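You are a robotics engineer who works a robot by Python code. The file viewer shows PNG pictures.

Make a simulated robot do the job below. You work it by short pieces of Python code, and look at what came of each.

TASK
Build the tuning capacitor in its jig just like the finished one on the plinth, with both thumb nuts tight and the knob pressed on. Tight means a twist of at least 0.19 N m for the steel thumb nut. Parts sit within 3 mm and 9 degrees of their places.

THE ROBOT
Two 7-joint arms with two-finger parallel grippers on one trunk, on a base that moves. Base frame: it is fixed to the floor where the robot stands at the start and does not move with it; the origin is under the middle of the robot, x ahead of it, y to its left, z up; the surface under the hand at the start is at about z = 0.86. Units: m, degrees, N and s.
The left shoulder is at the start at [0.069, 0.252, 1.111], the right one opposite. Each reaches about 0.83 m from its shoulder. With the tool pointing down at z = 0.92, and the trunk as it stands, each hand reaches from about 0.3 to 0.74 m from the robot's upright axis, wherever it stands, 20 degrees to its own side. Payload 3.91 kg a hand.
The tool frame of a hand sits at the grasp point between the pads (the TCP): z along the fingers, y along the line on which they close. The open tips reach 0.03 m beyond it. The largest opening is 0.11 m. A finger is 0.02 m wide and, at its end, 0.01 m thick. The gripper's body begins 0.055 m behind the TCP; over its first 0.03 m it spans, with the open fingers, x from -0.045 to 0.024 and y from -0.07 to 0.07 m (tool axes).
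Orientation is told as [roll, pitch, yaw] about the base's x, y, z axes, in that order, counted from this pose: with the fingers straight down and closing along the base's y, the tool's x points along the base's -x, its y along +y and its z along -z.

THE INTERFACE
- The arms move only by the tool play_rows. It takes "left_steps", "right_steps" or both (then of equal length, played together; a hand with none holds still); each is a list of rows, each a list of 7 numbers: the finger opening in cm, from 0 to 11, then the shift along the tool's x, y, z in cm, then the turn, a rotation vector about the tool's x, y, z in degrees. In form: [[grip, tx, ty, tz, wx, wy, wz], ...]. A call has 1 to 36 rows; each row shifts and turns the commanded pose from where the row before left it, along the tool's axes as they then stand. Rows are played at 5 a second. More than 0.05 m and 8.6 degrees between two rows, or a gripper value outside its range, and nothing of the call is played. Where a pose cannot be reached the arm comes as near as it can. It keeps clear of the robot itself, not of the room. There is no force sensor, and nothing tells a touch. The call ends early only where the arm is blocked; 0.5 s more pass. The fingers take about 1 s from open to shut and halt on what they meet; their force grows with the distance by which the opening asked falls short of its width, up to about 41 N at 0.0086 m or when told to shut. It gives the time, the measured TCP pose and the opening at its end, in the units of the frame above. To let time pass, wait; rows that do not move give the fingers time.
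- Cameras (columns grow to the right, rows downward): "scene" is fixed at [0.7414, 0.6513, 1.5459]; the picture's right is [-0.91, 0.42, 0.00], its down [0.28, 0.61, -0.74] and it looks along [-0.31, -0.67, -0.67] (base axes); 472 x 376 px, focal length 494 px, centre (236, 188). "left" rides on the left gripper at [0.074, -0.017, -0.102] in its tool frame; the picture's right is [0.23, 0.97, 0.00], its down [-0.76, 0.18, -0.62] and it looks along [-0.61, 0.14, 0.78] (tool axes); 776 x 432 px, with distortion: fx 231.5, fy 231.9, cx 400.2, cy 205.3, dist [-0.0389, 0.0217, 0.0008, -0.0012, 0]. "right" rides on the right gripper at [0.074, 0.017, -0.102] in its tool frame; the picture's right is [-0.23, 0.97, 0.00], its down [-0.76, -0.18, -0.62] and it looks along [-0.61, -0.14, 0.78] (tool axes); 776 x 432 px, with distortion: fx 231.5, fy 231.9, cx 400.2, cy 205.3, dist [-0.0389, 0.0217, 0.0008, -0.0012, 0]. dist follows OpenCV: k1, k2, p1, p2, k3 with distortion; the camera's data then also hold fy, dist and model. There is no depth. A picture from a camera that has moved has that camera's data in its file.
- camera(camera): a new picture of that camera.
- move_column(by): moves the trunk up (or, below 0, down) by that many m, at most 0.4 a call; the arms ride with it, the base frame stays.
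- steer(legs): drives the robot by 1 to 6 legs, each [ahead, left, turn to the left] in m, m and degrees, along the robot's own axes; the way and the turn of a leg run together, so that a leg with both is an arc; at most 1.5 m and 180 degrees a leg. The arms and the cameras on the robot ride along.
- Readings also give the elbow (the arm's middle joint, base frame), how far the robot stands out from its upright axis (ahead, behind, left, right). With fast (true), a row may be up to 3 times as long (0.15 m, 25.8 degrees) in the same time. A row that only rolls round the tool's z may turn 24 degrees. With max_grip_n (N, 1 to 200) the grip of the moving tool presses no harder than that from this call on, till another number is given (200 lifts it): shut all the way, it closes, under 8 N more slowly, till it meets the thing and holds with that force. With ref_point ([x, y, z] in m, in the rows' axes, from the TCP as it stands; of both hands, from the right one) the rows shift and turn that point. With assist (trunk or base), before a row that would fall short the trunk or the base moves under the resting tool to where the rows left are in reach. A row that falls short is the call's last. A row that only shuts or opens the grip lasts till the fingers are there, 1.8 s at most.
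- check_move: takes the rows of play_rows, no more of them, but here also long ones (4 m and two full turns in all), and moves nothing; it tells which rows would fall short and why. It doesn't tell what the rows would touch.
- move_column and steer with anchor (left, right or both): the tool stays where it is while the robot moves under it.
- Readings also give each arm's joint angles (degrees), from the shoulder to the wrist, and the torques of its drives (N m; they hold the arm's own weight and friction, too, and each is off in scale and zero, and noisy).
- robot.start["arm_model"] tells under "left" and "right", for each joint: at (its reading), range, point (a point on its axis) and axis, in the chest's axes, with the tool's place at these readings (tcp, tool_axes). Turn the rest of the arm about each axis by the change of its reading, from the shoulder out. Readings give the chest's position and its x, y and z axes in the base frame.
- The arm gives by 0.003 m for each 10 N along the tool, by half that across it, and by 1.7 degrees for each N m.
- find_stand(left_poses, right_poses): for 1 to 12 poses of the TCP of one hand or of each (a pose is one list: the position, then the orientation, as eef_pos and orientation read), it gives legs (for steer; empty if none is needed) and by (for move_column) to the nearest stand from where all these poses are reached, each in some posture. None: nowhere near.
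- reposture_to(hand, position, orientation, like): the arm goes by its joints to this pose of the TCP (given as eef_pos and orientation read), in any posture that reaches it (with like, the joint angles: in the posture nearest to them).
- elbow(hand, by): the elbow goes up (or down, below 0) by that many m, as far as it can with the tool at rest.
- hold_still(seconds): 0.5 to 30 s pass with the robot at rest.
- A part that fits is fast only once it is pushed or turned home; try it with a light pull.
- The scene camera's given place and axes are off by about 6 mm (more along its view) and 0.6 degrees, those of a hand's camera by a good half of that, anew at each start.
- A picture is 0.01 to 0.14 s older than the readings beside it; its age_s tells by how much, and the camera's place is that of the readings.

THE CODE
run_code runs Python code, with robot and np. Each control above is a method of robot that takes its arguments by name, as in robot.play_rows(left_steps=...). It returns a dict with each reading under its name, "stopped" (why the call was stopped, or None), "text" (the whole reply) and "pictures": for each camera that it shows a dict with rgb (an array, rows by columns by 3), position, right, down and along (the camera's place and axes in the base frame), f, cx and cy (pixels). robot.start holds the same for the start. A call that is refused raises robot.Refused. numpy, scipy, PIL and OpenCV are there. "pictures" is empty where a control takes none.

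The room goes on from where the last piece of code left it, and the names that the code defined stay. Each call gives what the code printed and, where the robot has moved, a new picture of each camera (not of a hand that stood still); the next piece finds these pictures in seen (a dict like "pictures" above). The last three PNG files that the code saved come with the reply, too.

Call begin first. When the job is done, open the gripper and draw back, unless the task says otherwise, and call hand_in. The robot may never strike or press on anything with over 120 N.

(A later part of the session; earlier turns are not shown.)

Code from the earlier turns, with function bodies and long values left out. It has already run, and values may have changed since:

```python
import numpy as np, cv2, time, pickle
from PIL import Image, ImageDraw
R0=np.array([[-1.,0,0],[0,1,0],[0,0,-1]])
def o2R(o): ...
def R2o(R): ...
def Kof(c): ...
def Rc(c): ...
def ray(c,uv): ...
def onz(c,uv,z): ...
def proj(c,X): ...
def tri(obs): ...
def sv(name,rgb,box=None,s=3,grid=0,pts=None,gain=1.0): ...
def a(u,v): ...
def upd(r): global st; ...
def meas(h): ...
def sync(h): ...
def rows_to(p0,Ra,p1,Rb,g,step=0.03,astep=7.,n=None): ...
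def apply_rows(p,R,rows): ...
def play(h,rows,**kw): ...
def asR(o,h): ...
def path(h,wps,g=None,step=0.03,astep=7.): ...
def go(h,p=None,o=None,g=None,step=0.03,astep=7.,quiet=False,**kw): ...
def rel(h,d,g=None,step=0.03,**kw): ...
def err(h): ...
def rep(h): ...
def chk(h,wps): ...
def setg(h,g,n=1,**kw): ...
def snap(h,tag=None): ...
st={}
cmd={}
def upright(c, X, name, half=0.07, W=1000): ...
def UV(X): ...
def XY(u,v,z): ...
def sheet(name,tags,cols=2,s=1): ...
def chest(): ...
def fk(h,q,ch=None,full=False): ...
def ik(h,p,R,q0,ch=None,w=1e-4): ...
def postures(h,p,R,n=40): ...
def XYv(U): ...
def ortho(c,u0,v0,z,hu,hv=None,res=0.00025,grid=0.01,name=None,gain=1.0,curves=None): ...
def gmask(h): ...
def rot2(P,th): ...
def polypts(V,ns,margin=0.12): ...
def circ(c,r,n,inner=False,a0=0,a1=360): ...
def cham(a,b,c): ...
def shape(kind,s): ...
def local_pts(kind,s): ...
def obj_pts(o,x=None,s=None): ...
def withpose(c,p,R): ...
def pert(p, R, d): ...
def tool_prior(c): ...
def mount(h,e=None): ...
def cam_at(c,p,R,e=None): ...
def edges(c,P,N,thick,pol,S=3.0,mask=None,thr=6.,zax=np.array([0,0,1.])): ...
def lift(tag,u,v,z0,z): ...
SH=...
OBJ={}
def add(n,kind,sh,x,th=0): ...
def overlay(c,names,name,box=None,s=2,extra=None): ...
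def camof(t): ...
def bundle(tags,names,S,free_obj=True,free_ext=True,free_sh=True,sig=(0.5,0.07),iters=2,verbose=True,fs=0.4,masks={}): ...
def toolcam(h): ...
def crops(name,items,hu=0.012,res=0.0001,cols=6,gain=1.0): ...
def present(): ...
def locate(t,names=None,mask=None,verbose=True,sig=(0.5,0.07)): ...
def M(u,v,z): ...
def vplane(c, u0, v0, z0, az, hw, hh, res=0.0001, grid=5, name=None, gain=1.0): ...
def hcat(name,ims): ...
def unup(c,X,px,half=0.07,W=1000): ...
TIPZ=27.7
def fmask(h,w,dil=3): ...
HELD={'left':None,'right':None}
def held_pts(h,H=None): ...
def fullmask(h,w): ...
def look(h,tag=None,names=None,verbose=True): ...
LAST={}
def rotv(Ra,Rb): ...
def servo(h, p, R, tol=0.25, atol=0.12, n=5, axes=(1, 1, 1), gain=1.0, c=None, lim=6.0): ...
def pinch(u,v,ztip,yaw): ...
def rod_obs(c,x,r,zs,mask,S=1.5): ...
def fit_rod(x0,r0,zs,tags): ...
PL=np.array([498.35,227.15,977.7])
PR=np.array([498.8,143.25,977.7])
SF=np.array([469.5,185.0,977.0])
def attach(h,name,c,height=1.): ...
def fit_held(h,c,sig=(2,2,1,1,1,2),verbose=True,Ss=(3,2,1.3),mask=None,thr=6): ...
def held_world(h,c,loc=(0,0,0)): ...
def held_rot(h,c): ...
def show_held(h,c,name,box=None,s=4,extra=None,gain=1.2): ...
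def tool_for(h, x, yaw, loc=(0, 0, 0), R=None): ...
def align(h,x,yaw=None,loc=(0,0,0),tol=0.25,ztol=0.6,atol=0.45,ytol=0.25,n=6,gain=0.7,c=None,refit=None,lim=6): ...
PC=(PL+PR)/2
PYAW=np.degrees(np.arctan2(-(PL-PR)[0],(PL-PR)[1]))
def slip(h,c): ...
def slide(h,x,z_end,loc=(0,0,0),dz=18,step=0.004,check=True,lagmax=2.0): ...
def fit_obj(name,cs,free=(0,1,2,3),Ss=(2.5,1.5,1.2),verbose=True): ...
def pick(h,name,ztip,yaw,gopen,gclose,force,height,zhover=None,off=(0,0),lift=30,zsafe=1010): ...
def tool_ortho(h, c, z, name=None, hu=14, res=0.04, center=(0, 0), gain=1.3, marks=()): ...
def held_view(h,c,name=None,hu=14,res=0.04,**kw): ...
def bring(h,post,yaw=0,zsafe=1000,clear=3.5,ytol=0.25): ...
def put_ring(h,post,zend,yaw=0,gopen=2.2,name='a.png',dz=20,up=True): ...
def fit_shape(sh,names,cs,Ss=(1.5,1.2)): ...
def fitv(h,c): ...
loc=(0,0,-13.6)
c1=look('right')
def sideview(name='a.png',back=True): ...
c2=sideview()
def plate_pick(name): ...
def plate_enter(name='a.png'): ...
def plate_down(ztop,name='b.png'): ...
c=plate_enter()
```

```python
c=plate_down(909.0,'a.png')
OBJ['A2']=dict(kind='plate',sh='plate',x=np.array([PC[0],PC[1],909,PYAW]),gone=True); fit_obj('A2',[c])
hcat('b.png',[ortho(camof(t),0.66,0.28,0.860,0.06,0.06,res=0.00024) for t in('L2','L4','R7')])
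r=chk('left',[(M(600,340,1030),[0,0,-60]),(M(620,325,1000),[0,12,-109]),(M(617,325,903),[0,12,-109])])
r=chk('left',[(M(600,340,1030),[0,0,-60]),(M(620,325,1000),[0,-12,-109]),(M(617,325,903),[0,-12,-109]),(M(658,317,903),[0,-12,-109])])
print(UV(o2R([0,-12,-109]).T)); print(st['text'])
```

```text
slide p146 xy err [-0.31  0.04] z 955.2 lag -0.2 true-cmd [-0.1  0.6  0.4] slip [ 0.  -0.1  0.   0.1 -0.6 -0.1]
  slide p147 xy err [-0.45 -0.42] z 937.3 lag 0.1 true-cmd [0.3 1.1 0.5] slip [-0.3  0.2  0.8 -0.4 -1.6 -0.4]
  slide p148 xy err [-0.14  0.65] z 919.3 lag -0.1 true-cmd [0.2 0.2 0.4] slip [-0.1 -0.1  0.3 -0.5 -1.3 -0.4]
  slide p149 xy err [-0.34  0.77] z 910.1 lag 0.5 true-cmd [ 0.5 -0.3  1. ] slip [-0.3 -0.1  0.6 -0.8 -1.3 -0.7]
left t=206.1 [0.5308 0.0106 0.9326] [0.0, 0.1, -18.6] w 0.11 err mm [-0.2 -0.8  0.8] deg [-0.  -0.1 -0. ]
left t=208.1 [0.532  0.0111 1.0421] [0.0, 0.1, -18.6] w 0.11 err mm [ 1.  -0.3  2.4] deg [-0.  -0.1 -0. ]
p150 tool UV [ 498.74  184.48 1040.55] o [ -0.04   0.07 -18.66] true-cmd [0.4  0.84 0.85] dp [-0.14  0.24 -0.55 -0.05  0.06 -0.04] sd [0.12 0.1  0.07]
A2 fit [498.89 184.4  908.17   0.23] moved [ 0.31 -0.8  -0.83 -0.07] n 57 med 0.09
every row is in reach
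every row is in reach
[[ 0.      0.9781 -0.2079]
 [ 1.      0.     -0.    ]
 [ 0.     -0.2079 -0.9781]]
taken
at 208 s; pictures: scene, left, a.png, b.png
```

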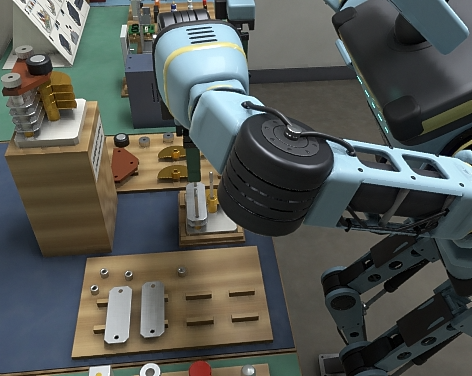

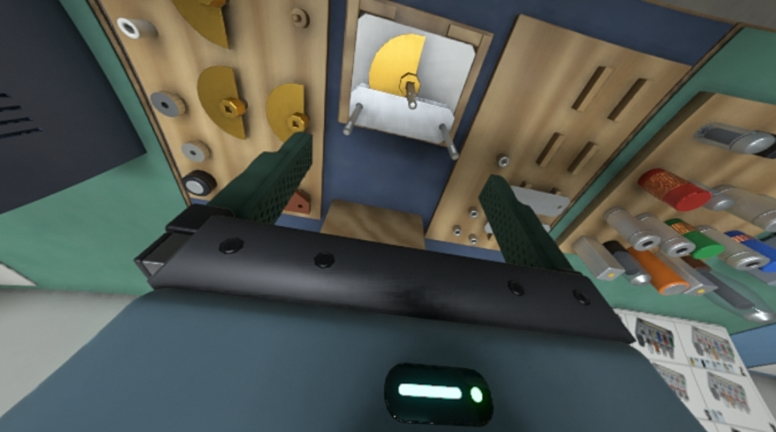

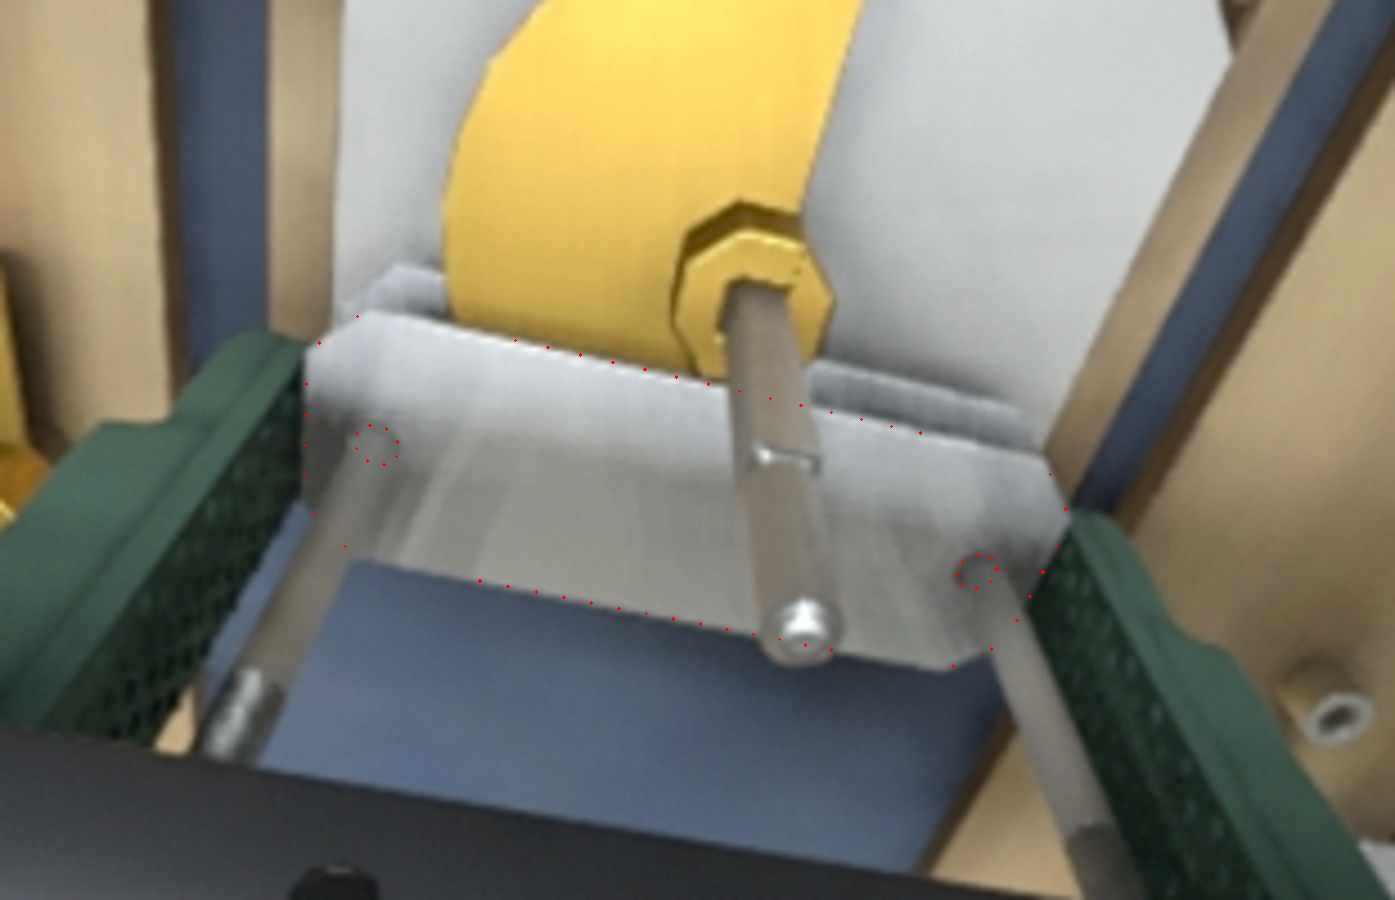

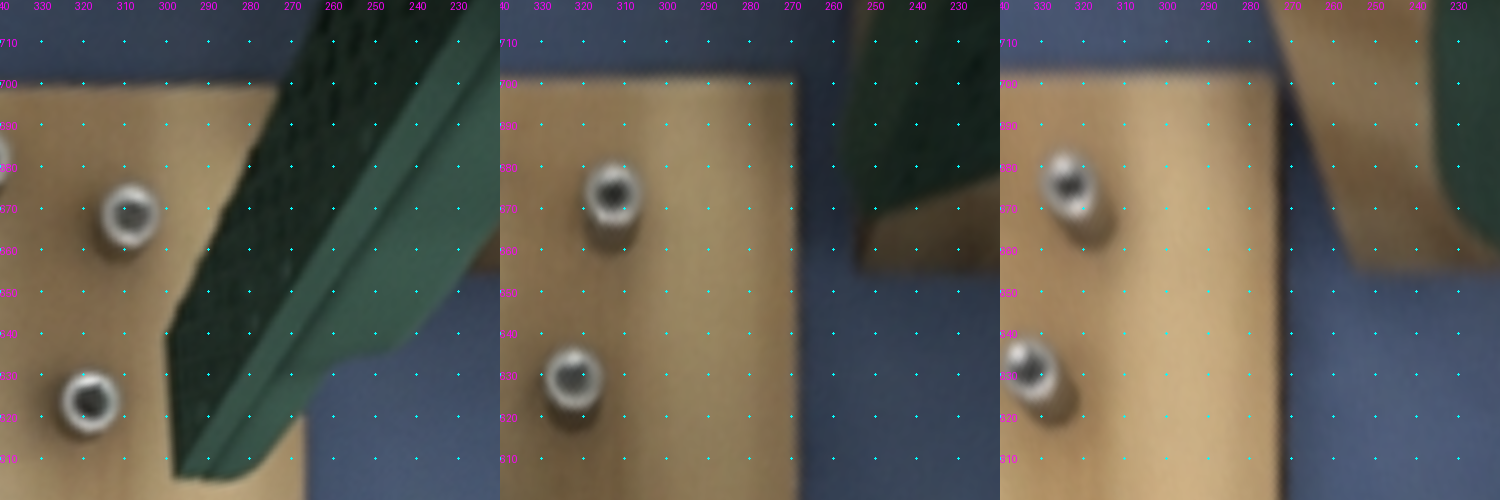

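```python
SH['ring2']=np.array([6.3,3.6])
def ring_fix(h,c,dz=1.1):
    H=HELD[h]; H['t']=H['t']+H['R'][:,2]*dz; H['t'][1]=0.85; H['sh']='ring2'
    fit_held(h,c,(0.7,0.12,0.05,0.05,0.05,0.05),Ss=(2,1.3),thr=3)
c=pick('left','S2',874.0,0,2.4,0.4,12,12.6)
ring_fix('left',c); held_view('left',c,'b.png')
put_ring('left',PL,909.6)
```

```text
align p151 err [ 0.62 -0.19 -0.16] ang [-0.16 -0.26 -0.26]
  align p152 err [-0.27 -0.04 -0.13] ang [-0.15 -0.24 -0.27]
  align p153 err [-0.8  -0.14  0.17] ang [-0.18 -0.27 -0.22]
  align p154 err [ 0.16 -0.26  0.16] ang [-0.16 -0.31 -0.23]
left t=215.7 [0.6056 0.1345 0.9024] [0.0, 0.3, -18.8] w 0.011 err mm [0.9 2.2 0.8] deg [0.1 0.3 0.2]
p155 tool UV [528.92 322.53 901.52] o [  0.05   0.34 -18.75] true-cmd [ 0.25  0.53 -0.09] dp [-0.44 -1.06 -0.79  0.01 -0.    0.02] sd [0.11 0.07 0.06]
attached [ 0.01  0.43 20.04]
p156 tool UV [528.4  322.91 930.4 ] o [  0.06   0.35 -18.78] true-cmd [-0.27  0.91 -1.22] dp [-0.21 -0.21 -1.31  0.01  0.01  0.04] sd [0.13 0.08 0.08]
held t [ 0.96  0.84 18.95] d [ 0.94 -0.01  0.    0.    0.    0.  ] n 3 med 0.07 sd [0.19 0.12 0.05 0.05 0.05 0.05]
  align p157 err [-1.26  0.27 -4.02] ang [ 0.04 -0.01 -0.02]
  align p158 err [ 0.43 -0.45 -1.  ] ang [ 0.04 -0.02 -0.02]
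  align p159 err [ 0.52 -0.32  0.17] ang [ 0.02 -0.01 -0.01]
  align p160 err [ 0.56 -0.28  0.12] ang [ 0.02 -0.01 -0.  ]
  align p161 err [-0.52 -0.25  0.08] ang [ 0.05  0.01 -0.02]
  align p162 err [-0.42 -0.25  0.17] ang [ 0.04  0.01 -0.02]
  align p163 err [-0.4  -0.18  0.2 ] ang [ 0.03  0.   -0.  ]
entered [-0.5   0.07 -4.41] lag 0.8
in-hand shift [0. 0.] ncc 1.00
  slide p165 xy err [0.02 0.75] z 953.1 lag -0.2 true-cmd [0.2 0.1 1.1] slip [0. 0. 0. 0. 0. 0.]
  slide p166 xy err [-0.04  0.72] z 933.3 lag 0.2 true-cmd [ 0.3 -0.2  1.2] slip [0. 0. 0. 0. 0. 0.]
  slide p167 xy err [0.26 0.15] z 913.4 lag 0.1 true-cmd [-0.   0.1  1.3] slip [0. 0. 0. 0. 0. 0.]
  slide p168 xy err [-0.04  0.29] z 909.5 lag -0.1 true-cmd [ 0.2 -0.2  1.2] slip [0. 0. 0. 0. 0. 0.]
left t=229.8 [0.547  0.0526 0.9409] [0.0, 0.4, -18.8] w 0.0219 err mm [1.3 1.3 1.1] deg [-0.   0.1  0. ]
left t=231.5 [0.5459 0.0529 1.0429] [0.0, 0.4, -18.8] w 0.0219 err mm [0.2 1.6 3.2] deg [-0.   0.1  0. ]
at 232 s; pictures: scene, left, b.png, a.png
```

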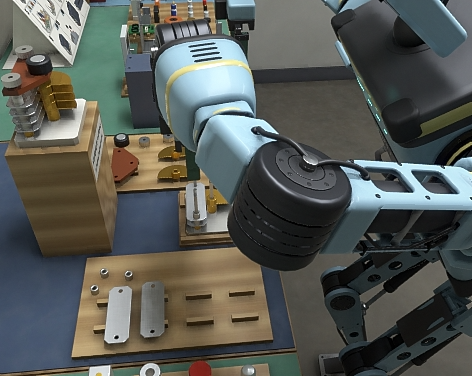

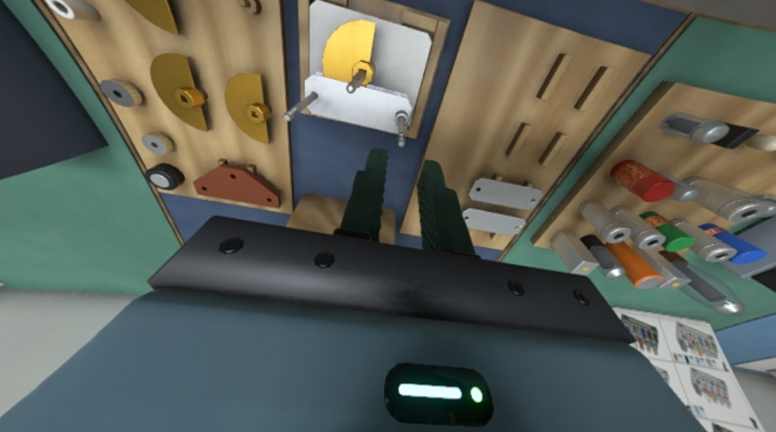

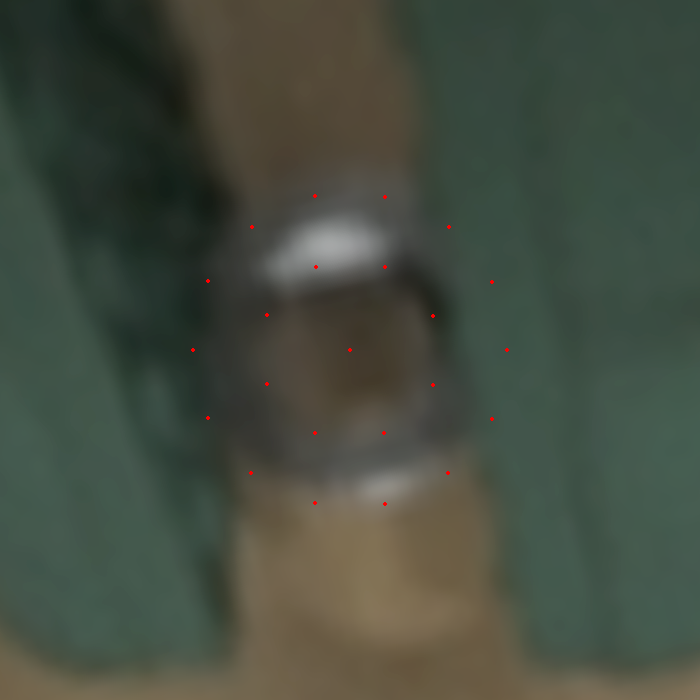

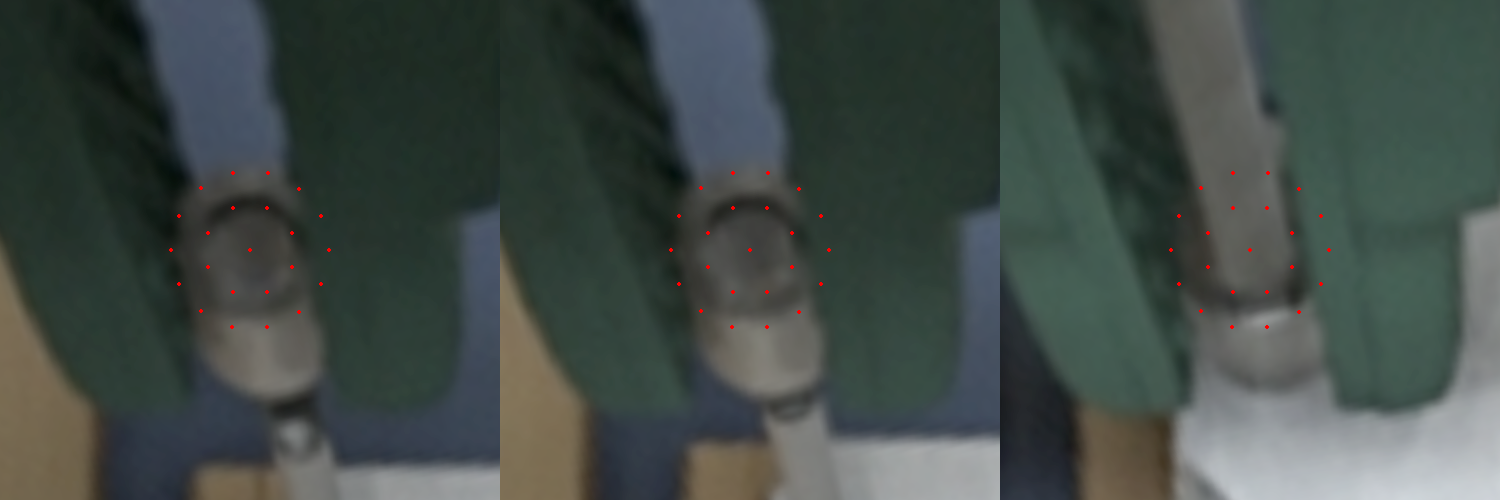

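```python
def alignT(h,x,R,tl,tol=0.5,ztol=0.8,n=3,gain=0.7,lim=7):
    for i in range(n+1):
        c=look(h,verbose=False); pt,Rt=c['tool']; e=np.array(x)-UV(pt+Rt@np.array(tl)/1000)*1000
        print('  alignT',c['tag'],'err',e.round(2),'ang',rotv(R,Rt).round(2))
        if np.abs(e).max()>lim: raise RuntimeError('error too large')
        if (np.hypot(*e[:2])<tol and abs(e[2])<ztol) or i==n: break
        rel(h,gain*M(*e),quiet=True)
    c['e']=e; return c
def hoverT(h,x,R,tl,g,dz=22,zsafe=1010):
    P=lambda z:M(x[0],x[1],z)-R@np.array(tl)/1000
    go(h,P(zsafe),R,g=g,quiet=True); go(h,P(x[2]+dz),R,step=0.02,quiet=True)
    return alignT(h,[x[0],x[1],x[2]+dz],R,tl,tol=0.7,ztol=1.2)
def grabT(h,name,x,R,tl,gclose,force,height,dz=22,lift=30):
    rel(h,M(0,0,-dz+LAST[h]['e'][2]*0.7),step=0.005,quiet=True)
    c=alignT(h,x,R,tl)
    setg(h,gclose,max_grip_n=force)
    c=look(h,names=[n for n in present() if n!=name]); keep=OBJ[name]['x'].copy(); OBJ[name]['x'][:3]=x
    attach(h,name,c,height); OBJ[name]['x']=keep; print('attached',HELD[h]['t'].round(2))
    rel(h,M(0,0,lift),step=0.006,quiet=True)
    return look(h)
RT=o2R([0,-12,-109]); TL=[0,0.85,19.8]
go('left',M(520,330,1040),[0,0,-19],g=2.4,quiet=True)
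go('left',M(540,340,1040),RT,quiet=True)
x=np.r_[OBJ['S3']['x'][:2],882.6]
c=hoverT('left',x,RT,TL,2.4)
print(st['left_joint angles'])
fit_obj('S3',[c],free=(0,1),verbose=True) if False else None
crops('a.png',[(c,*OBJ[n]['x'][:2],882.6) for n in('S3','S4','S5')],cols=3,hu=0.012,res=0.00006)
```

```text
alignT p169 err [ 2.56 -3.12 -0.01] ang [-0.22 -0.05 -0.12]
  alignT p170 err [-0.15 -0.56  0.13] ang [-0.21 -0.1  -0.14]
[117.1, 32.5, -86.6, 83.1, 95.7, -83.1, -39.1]
at 239 s; pictures: scene, left, a.png
```

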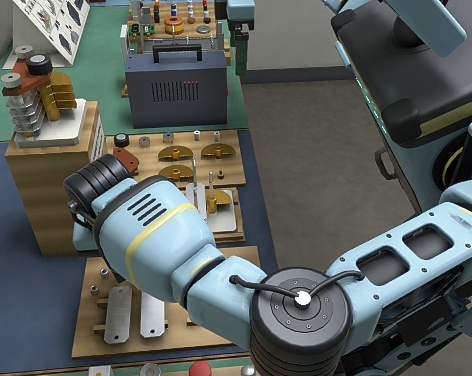

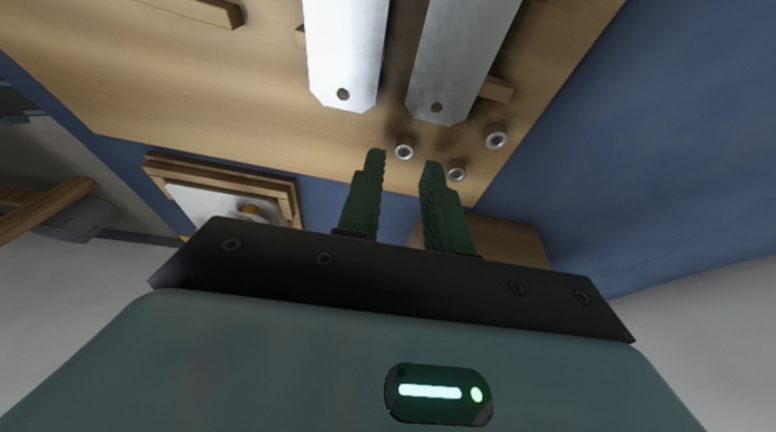

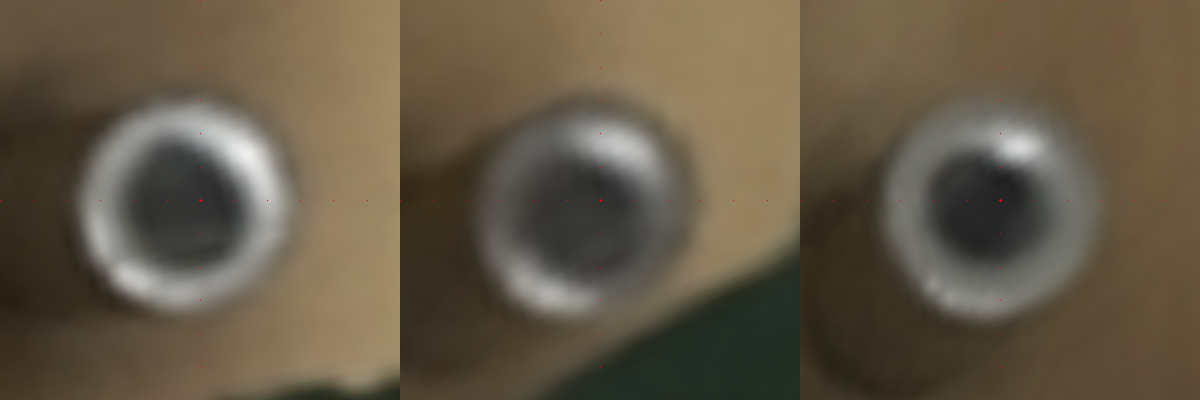

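```python
x=np.array([616.9,323.0,881.9]); LAST['left']['e']=np.array([0,0,-0.9]); rel('left',M(-0.2,0.1,0),quiet=True)
c=grabT('left','S3',x,RT,TL,0.4,12,12.4)
def held_plane(h,c,name=None,hu=14,res=0.04,gain=1.5):
    # picture rectified on the held part's own top plane, oriented like the tool view
    H=HELD[h]; t,Mx=mount(h); tc=withpose(c,t,Mx); zt=-H['R'][:,2]; yt=np.array([0,1.,0]); yt-=zt*(yt@zt); yt/=np.linalg.norm(yt); xt=np.cross(yt,zt)
    g=np.arange(-hu,hu,res); Y,X=np.meshgrid(-g,g); Q=H['t']+X[...,None]*xt+Y[...,None]*yt
    uv=proj(tc,Q.reshape(-1,3)/1000).reshape(X.shape+(2,)).astype(np.float32)
    a=cv2.remap(c['rgb'],uv[...,0],uv[...,1],cv2.INTER_CUBIC); im=Image.fromarray((255*(a/255.)**(1/gain)).astype(np.uint8)); d=ImageDraw.Draw(im)
    P=held_pts(h)[0]*1000; bot=P[:14]+zt*H['h']; cp=t*1000
    bot=cp+(bot-cp)*(((H['t']-cp)@zt)/((bot-cp)@zt))[:,None]
    for Ps,col in((np.vstack([P,H['t']]),(255,0,0)),(bot,(0,255,255))):
        for p in Ps:
            px=(-(p-H['t'])@yt+hu)/res; py=((p-H['t'])@xt+hu)/res; d.ellipse([px-1.5,py-1.5,px+1.5,py+1.5],fill=col)
    if name: im.save(name)
    return im
held_view=lambda h,c,name=None,hu=14,res=0.04,**k: held_plane(h,c,name,hu,res)
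HELD['left']['sh']='ring2'; HELD['left']['t'][1]=0.85
held_view('left',c,'a.png',hu=16)
```

```text
alignT p171 err [-0.65  1.11 -0.09] ang [-0.29 -0.11 -0.09]
  alignT p172 err [-0.01 -0.11 -0.08] ang [-0.16 -0.07 -0.13]
left t=242.8 [0.6899 0.1089 0.9025] [-0.2, -11.8, -108.8] w 0.0123 err mm [0.1 2.1 1.2] deg [0.3 0.1 0.2]
p173 tool UV [615.86 327.42 901.28] o [  -0.12  -11.86 -108.81] true-cmd [-1.61  1.86  0.01] dp [-0.46 -0.7  -1.38 -0.08 -0.09  0.06] sd [0.05 0.08 0.07]
attached [-0.34  1.07 19.88]
p174 tool UV [616.01 327.27 931.8 ] o [  -0.12  -11.86 -108.84] true-cmd [-1.45  1.71  0.53] dp [-0.54 -0.67 -0.78 -0.11 -0.06  0.08] sd [0.06 0.09 0.09]
at 244 s; pictures: scene, left, a.png
```

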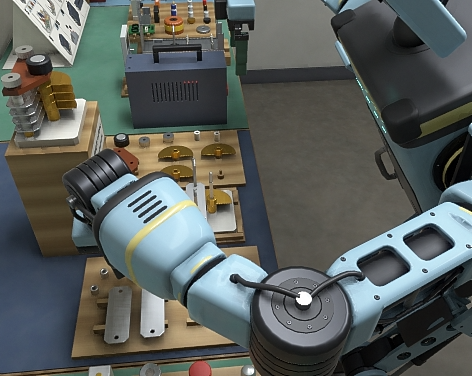

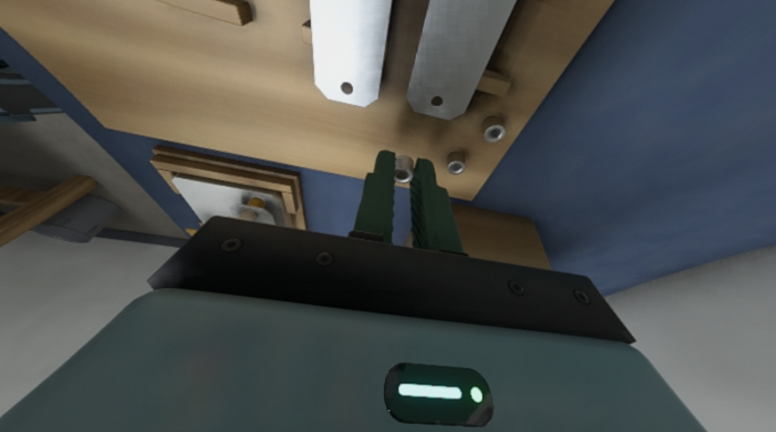

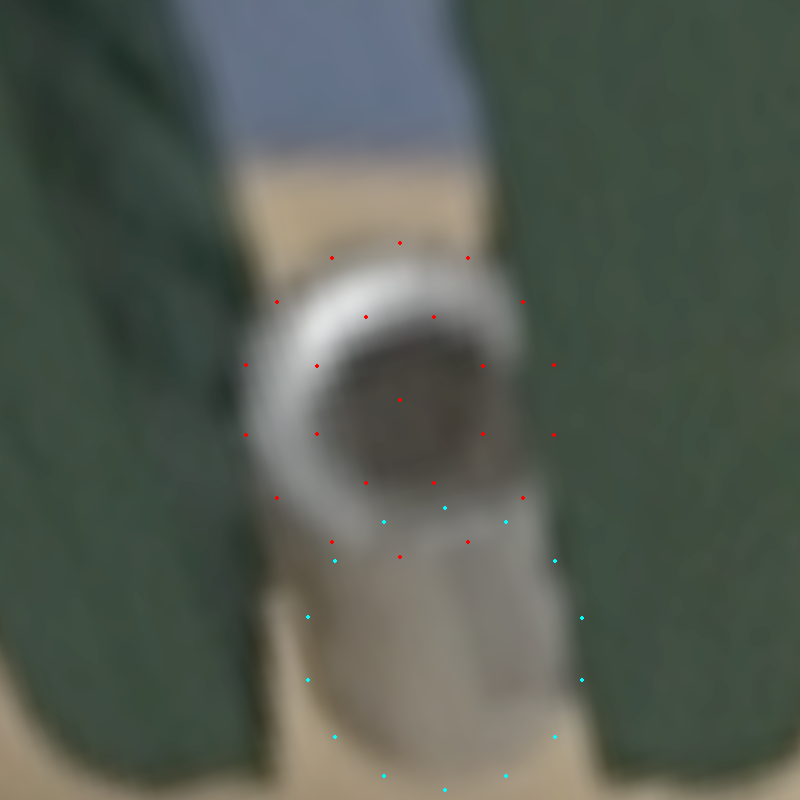

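```python
def away():
    p,R=tool_for('left',[600,345,1012],0); go('left',p,cmd['left'][1],quiet=True)
    p,R=tool_for('left',[540,335,1012],0); go('left',p,cmd['left'][1],quiet=True)
    p,R=tool_for('left',[510,310,1012],90); go('left',p,R,quiet=True)
    look('left')
away()
put_ring('left',PR,909.6,yaw=90)
c=look('left'); sv('b.png',c['rgb'],(330,10,600,180),5,gain=1.2)
```

```text
p175 tool UV [ 503.77  311.55 1033.51] o [ -0.11 -11.75 -18.74] true-cmd [-1.81  2.36  2.13] dp [ 0.43 -0.92 -0.37 -0.01 -0.06  0.11] sd [0.16 0.1  0.1 ]
  align p176 err [ 0.15 -1.39 -2.76] ang [-0.02 -0.15 -0.01]
  align p177 err [ 0.38 -1.16 -2.12] ang [ 0.04 -0.15 -0.  ]
  align p178 err [-0.39 -0.01 -0.99] ang [ 0.02 -0.14 -0.  ]
  align p179 err [-0.36 -0.06 -0.97] ang [ 0.05 -0.12  0.  ]
  align p180 err [ 0.67 -0.09 -0.91] ang [ 0.04 -0.15 -0.  ]
  align p181 err [-0.41 -0.12 -0.04] ang [ 0.02 -0.17 -0.02]
  align p182 err [ 0.77 -0.05  0.1 ] ang [ 0.02 -0.15  0.02]
entered [-0.69  0.03 -4.76] lag 0.3
in-hand shift [ 0.   -0.08] ncc 0.98
  slide p184 xy err [0.15 0.02] z 952.6 lag -0.3 true-cmd [-0.4  2.   2.9] slip [0. 0. 0. 0. 0. 0.]
  slide p185 xy err [0.19 0.1 ] z 932.4 lag -0.2 true-cmd [-0.6  1.9  2.7] slip [0. 0. 0. 0. 0. 0.]
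  slide p186 xy err [0.46 0.57] z 911.3 lag -1.2 true-cmd [-0.9  1.4  1.5] slip [0. 0. 0. 0. 0. 0.]
  slide p187 xy err [-0.01  0.96] z 910.1 lag 0.5 true-cmd [-0.6  0.7  2. ] slip [0. 0. 0. 0. 0. 0.]
left t=262.8 [ 0.514  -0.0266  0.9415] [-0.2, -11.6, -19.0] w 0.022 err mm [-0.   1.5  1.6] deg [ 0.   0.3 -0.1]
left t=264.7 [ 0.5157 -0.0275  1.0421] [-0.2, -11.6, -19.0] w 0.022 err mm [1.7 0.6 2.4] deg [ 0.   0.3 -0.1]
p188 tool UV [ 495.5   141.61 1042.73] o [ -0.22 -11.65 -18.96] true-cmd [0.35 0.83 3.03] dp [-1.18  0.25  0.2  -0.01 -0.    0.06] sd [0.12 0.1  0.09]
at 265 s; pictures: scene, left, a.png, b.png
```

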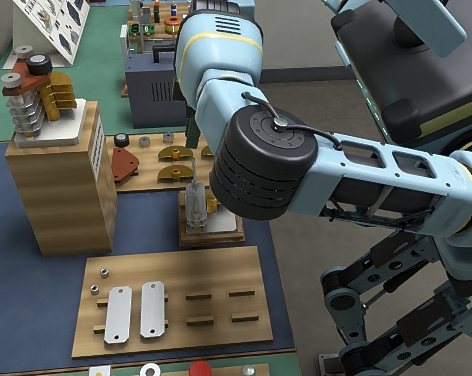

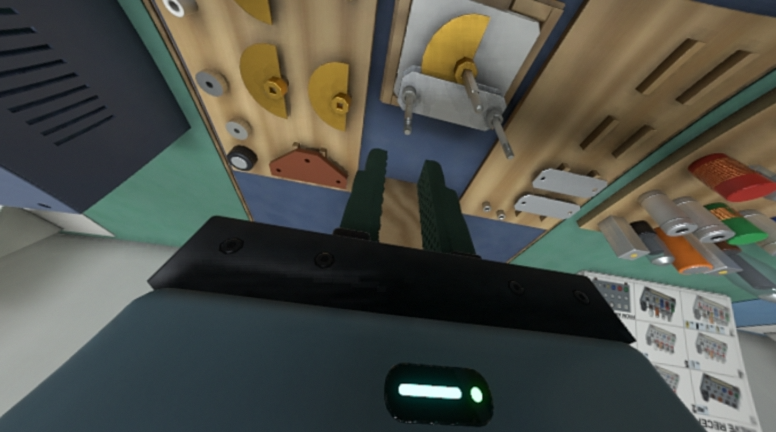

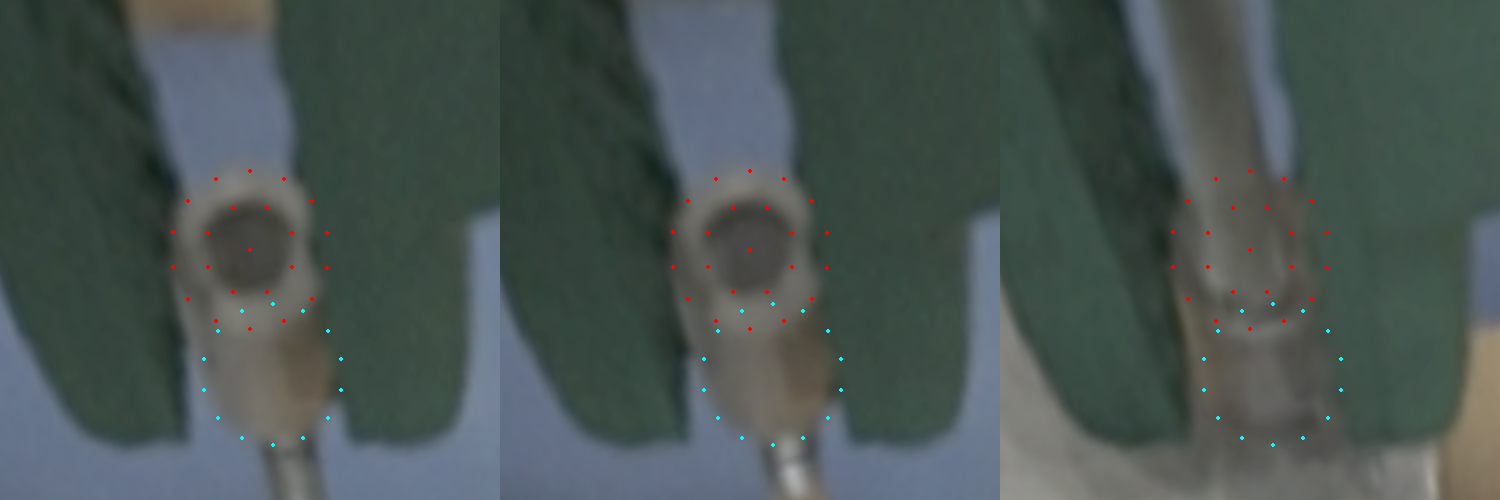

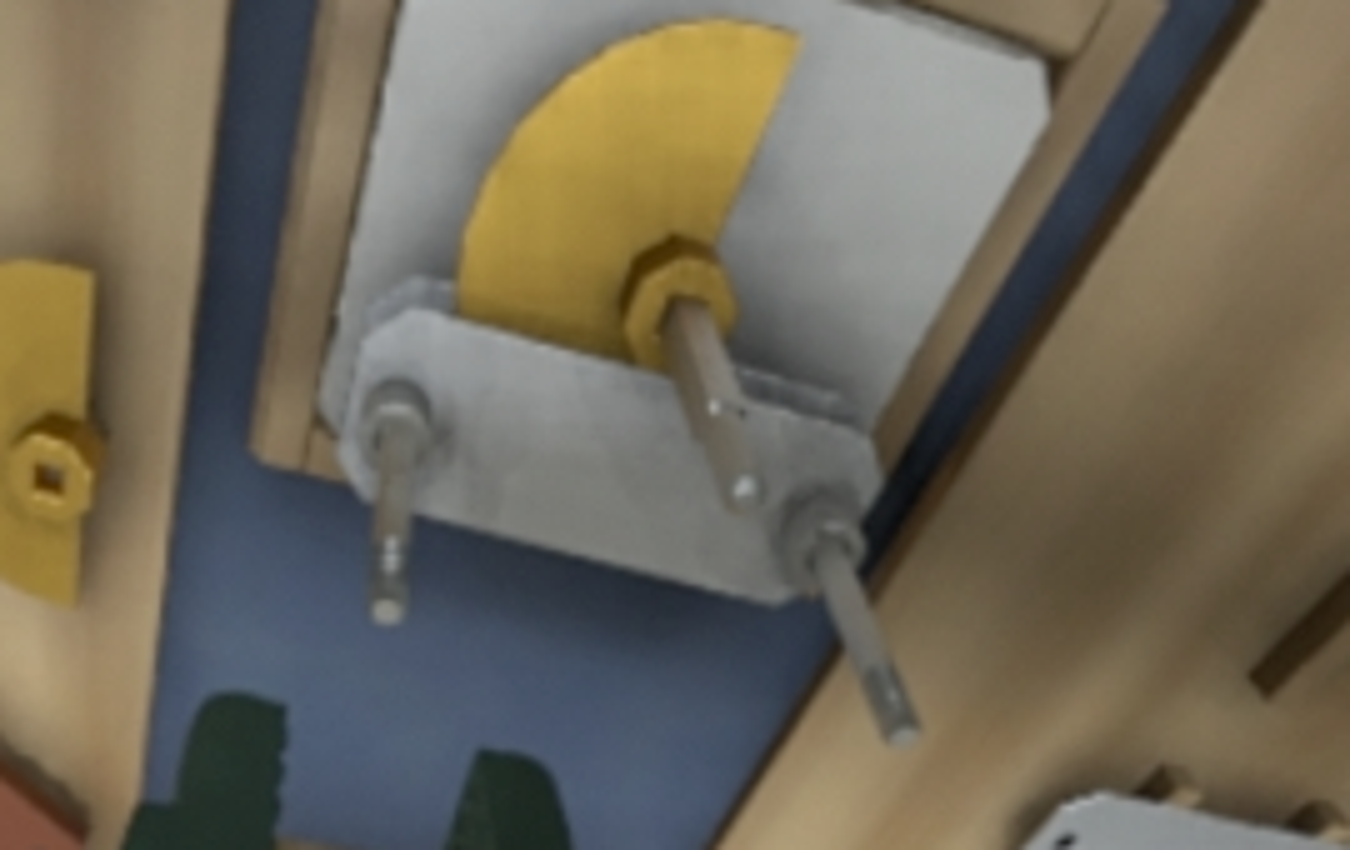

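```python
def vane_pick(name,off=(0,0.5)):
    c=pick('right',name,885.5,0.3,2.9,0.9,15,13.6,zhover=903,off=off,lift=25)
    H=HELD['right']; H['sh']='vane3'; H['t'][1]=0.72; H['t'][2]-=0.3; H['R']=R0.copy()
    fit_held('right',c,(1,0.15,0.3,0.2,0.7,0.3),Ss=(2,1.3,1.3)); print('rot in tool',rotv(HELD['right']['R'],R0).round(2))
    return c
def vane_put(zbot,name='a.png'):
    h='right'; loc=(0,0,-13.6)
    c=bring(h,SF,0.3,ytol=0.5); i0=held_view(h,c,None,hu=20,res=0.08); z0=held_world(h,c,loc)[2]
    rel(h,[0,0,-0.007],step=0.002,quiet=True)
    c=look(h,verbose=False); lag=held_world(h,c,loc)[2]-z0+7; s=slip(h,c); print('entered',(held_world(h,c,loc)-SF).round(2),'lag %.1f'%lag,s.round(1))
    i1=held_view(h,c,None,hu=20,res=0.08); hcat(name,[i0,i1])
    if lag>1.6 or np.abs(s[:3]).max()>1.5: raise RuntimeError('check entry')
    c=slide(h,SF,957,loc=loc,dz=16); assert not c.get('blocked')
    c=slide(h,SF,950,loc=loc,dz=8,step=0.002,lagmax=1.6); assert not c.get('blocked')
    c=slide(h,SF,zbot+0.8,loc=loc,dz=19)
    i2=held_view(h,c,None,hu=20,res=0.08); hcat(name,[i0,i1,i2]); assert not c.get('blocked')
    setg(h,2.8); HELD[h]=None
    rel(h,M(0,0,1012+TIPZ-UV(cmd[h][0])[2]*1000),step=0.015)
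    return look(h)
go('left',M(430,440,1090),-19,g=11,quiet=True)
c=vane_pick('V1'); show_held('right',c,'b.png')
c=vane_put(914.4)
OBJ['B2']=dict(kind='vane2',sh='vane3',x=np.array([SF[0],SF[1],928,0.3]),gone=True); fit_obj('B2',[c])
overlay(c,['B2'],'c.png',(290,30,500,190),6)
```

```text
align p189 err [-0.44 -0.24 -0.72] ang [ 0.05 -0.02  0.05]
  align p190 err [-0.39  0.3   0.92] ang [ 0.01 -0.04  0.01]
  align p191 err [0.19 0.27 0.19] ang [ 0.05 -0.07  0.03]
right t=275.8 [ 0.4242 -0.1386  0.9128] [0.1, -0.1, -18.8] w 0.0175 err mm [ 1.  -1.  -0.5] deg [ 0.1 -0.1 -0.1]
p192 tool UV [445.26   7.52 913.02] o [ -0.     0.04 -18.77] true-cmd [ 0.29 -0.14 -0.32] dp [-0.77  0.04  0.21 -0.07  0.1  -0.01] sd [0.1  0.1  0.09]
attached [ 0.01  0.19 18.66]
p193 tool UV [445.16   7.6  938.8 ] o [  0.04   0.06 -18.73] true-cmd [ 0.19 -0.06  0.46] dp [-0.24 -1.46  0.44 -0.02  0.04 -0.01] sd [0.1  0.11 0.1 ]
held t [-0.13  0.79 18.4 ] d [-0.14  0.07  0.04 -0.   -0.42  0.17] n 24 med 0.09 sd [0.13 0.11 0.26 0.19 0.52 0.23]
rot in tool [-0.   -0.42  0.17]
  align p194 err [-0.53 -0.76 -2.19] ang [0.09 0.38 0.18]
  align p195 err [-0.67  0.19 -0.53] ang [0.07 0.34 0.19]
  align p196 err [ 1.12 -0.06 -0.09] ang [0.1  0.37 0.2 ]
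  align p197 err [ 0.1   0.1  -0.01] ang [0.08 0.41 0.21]
entered [ 0.38  0.45 -4.72] lag 0.3 [-0.2 -0.   0.5  1.4  0.7  0.7]
  slide p199 xy err [-0.16  0.21] z 957.3 lag 0.3 true-cmd [0.4 0.4 0.1] slip [-0.2  0.3 -0.2  1.8  1.4  0.4]
  slide p200 xy err [0.06 0.31] z 950.4 lag 0.4 true-cmd [0.3 0.2 0.5] slip [-0.3  0.  -0.1  1.2  1.2  0.6]
  slide p201 xy err [0.11 0.31] z 930.6 lag -0.9 true-cmd [ 0.3  0.  -0.4] slip [-0.3 -0.2  0.2  0.5  0.4  0.5]
  slide p202 xy err [0.25 0.3 ] z 915.0 lag -0.2 true-cmd [ 0.  -0.1 -0.6] slip [-0.3 -0.1  0.1  0.6  0.7  0.3]
right t=289.1 [0.503  0.021  0.9484] [0.1, 0.5, -18.7] w 0.0275 err mm [-0.6 -0.2  0.8] deg [ 0.1  0.  -0.2]
right t=291.0 [0.5033 0.0202 1.0403] [0.1, 0.4, -18.7] w 0.0275 err mm [-0.3 -1.   0.6] deg [ 0.1 -0.1 -0.2]
p203 tool UV [ 468.15  184.4  1040.52] o [ -0.04   0.42 -18.72] true-cmd [-1.13  0.43  0.82] dp [ 0.09  1.12 -0.5  -0.11  0.05 -0.06] sd [0.13 0.11 0.07]
B2 fit [469.33 184.75 928.31  -0.03] moved [-0.17 -0.25  0.31 -0.33] n 47 med 0.08
at 291 s; pictures: scene, right, left, b.png, a.png, c.png
```

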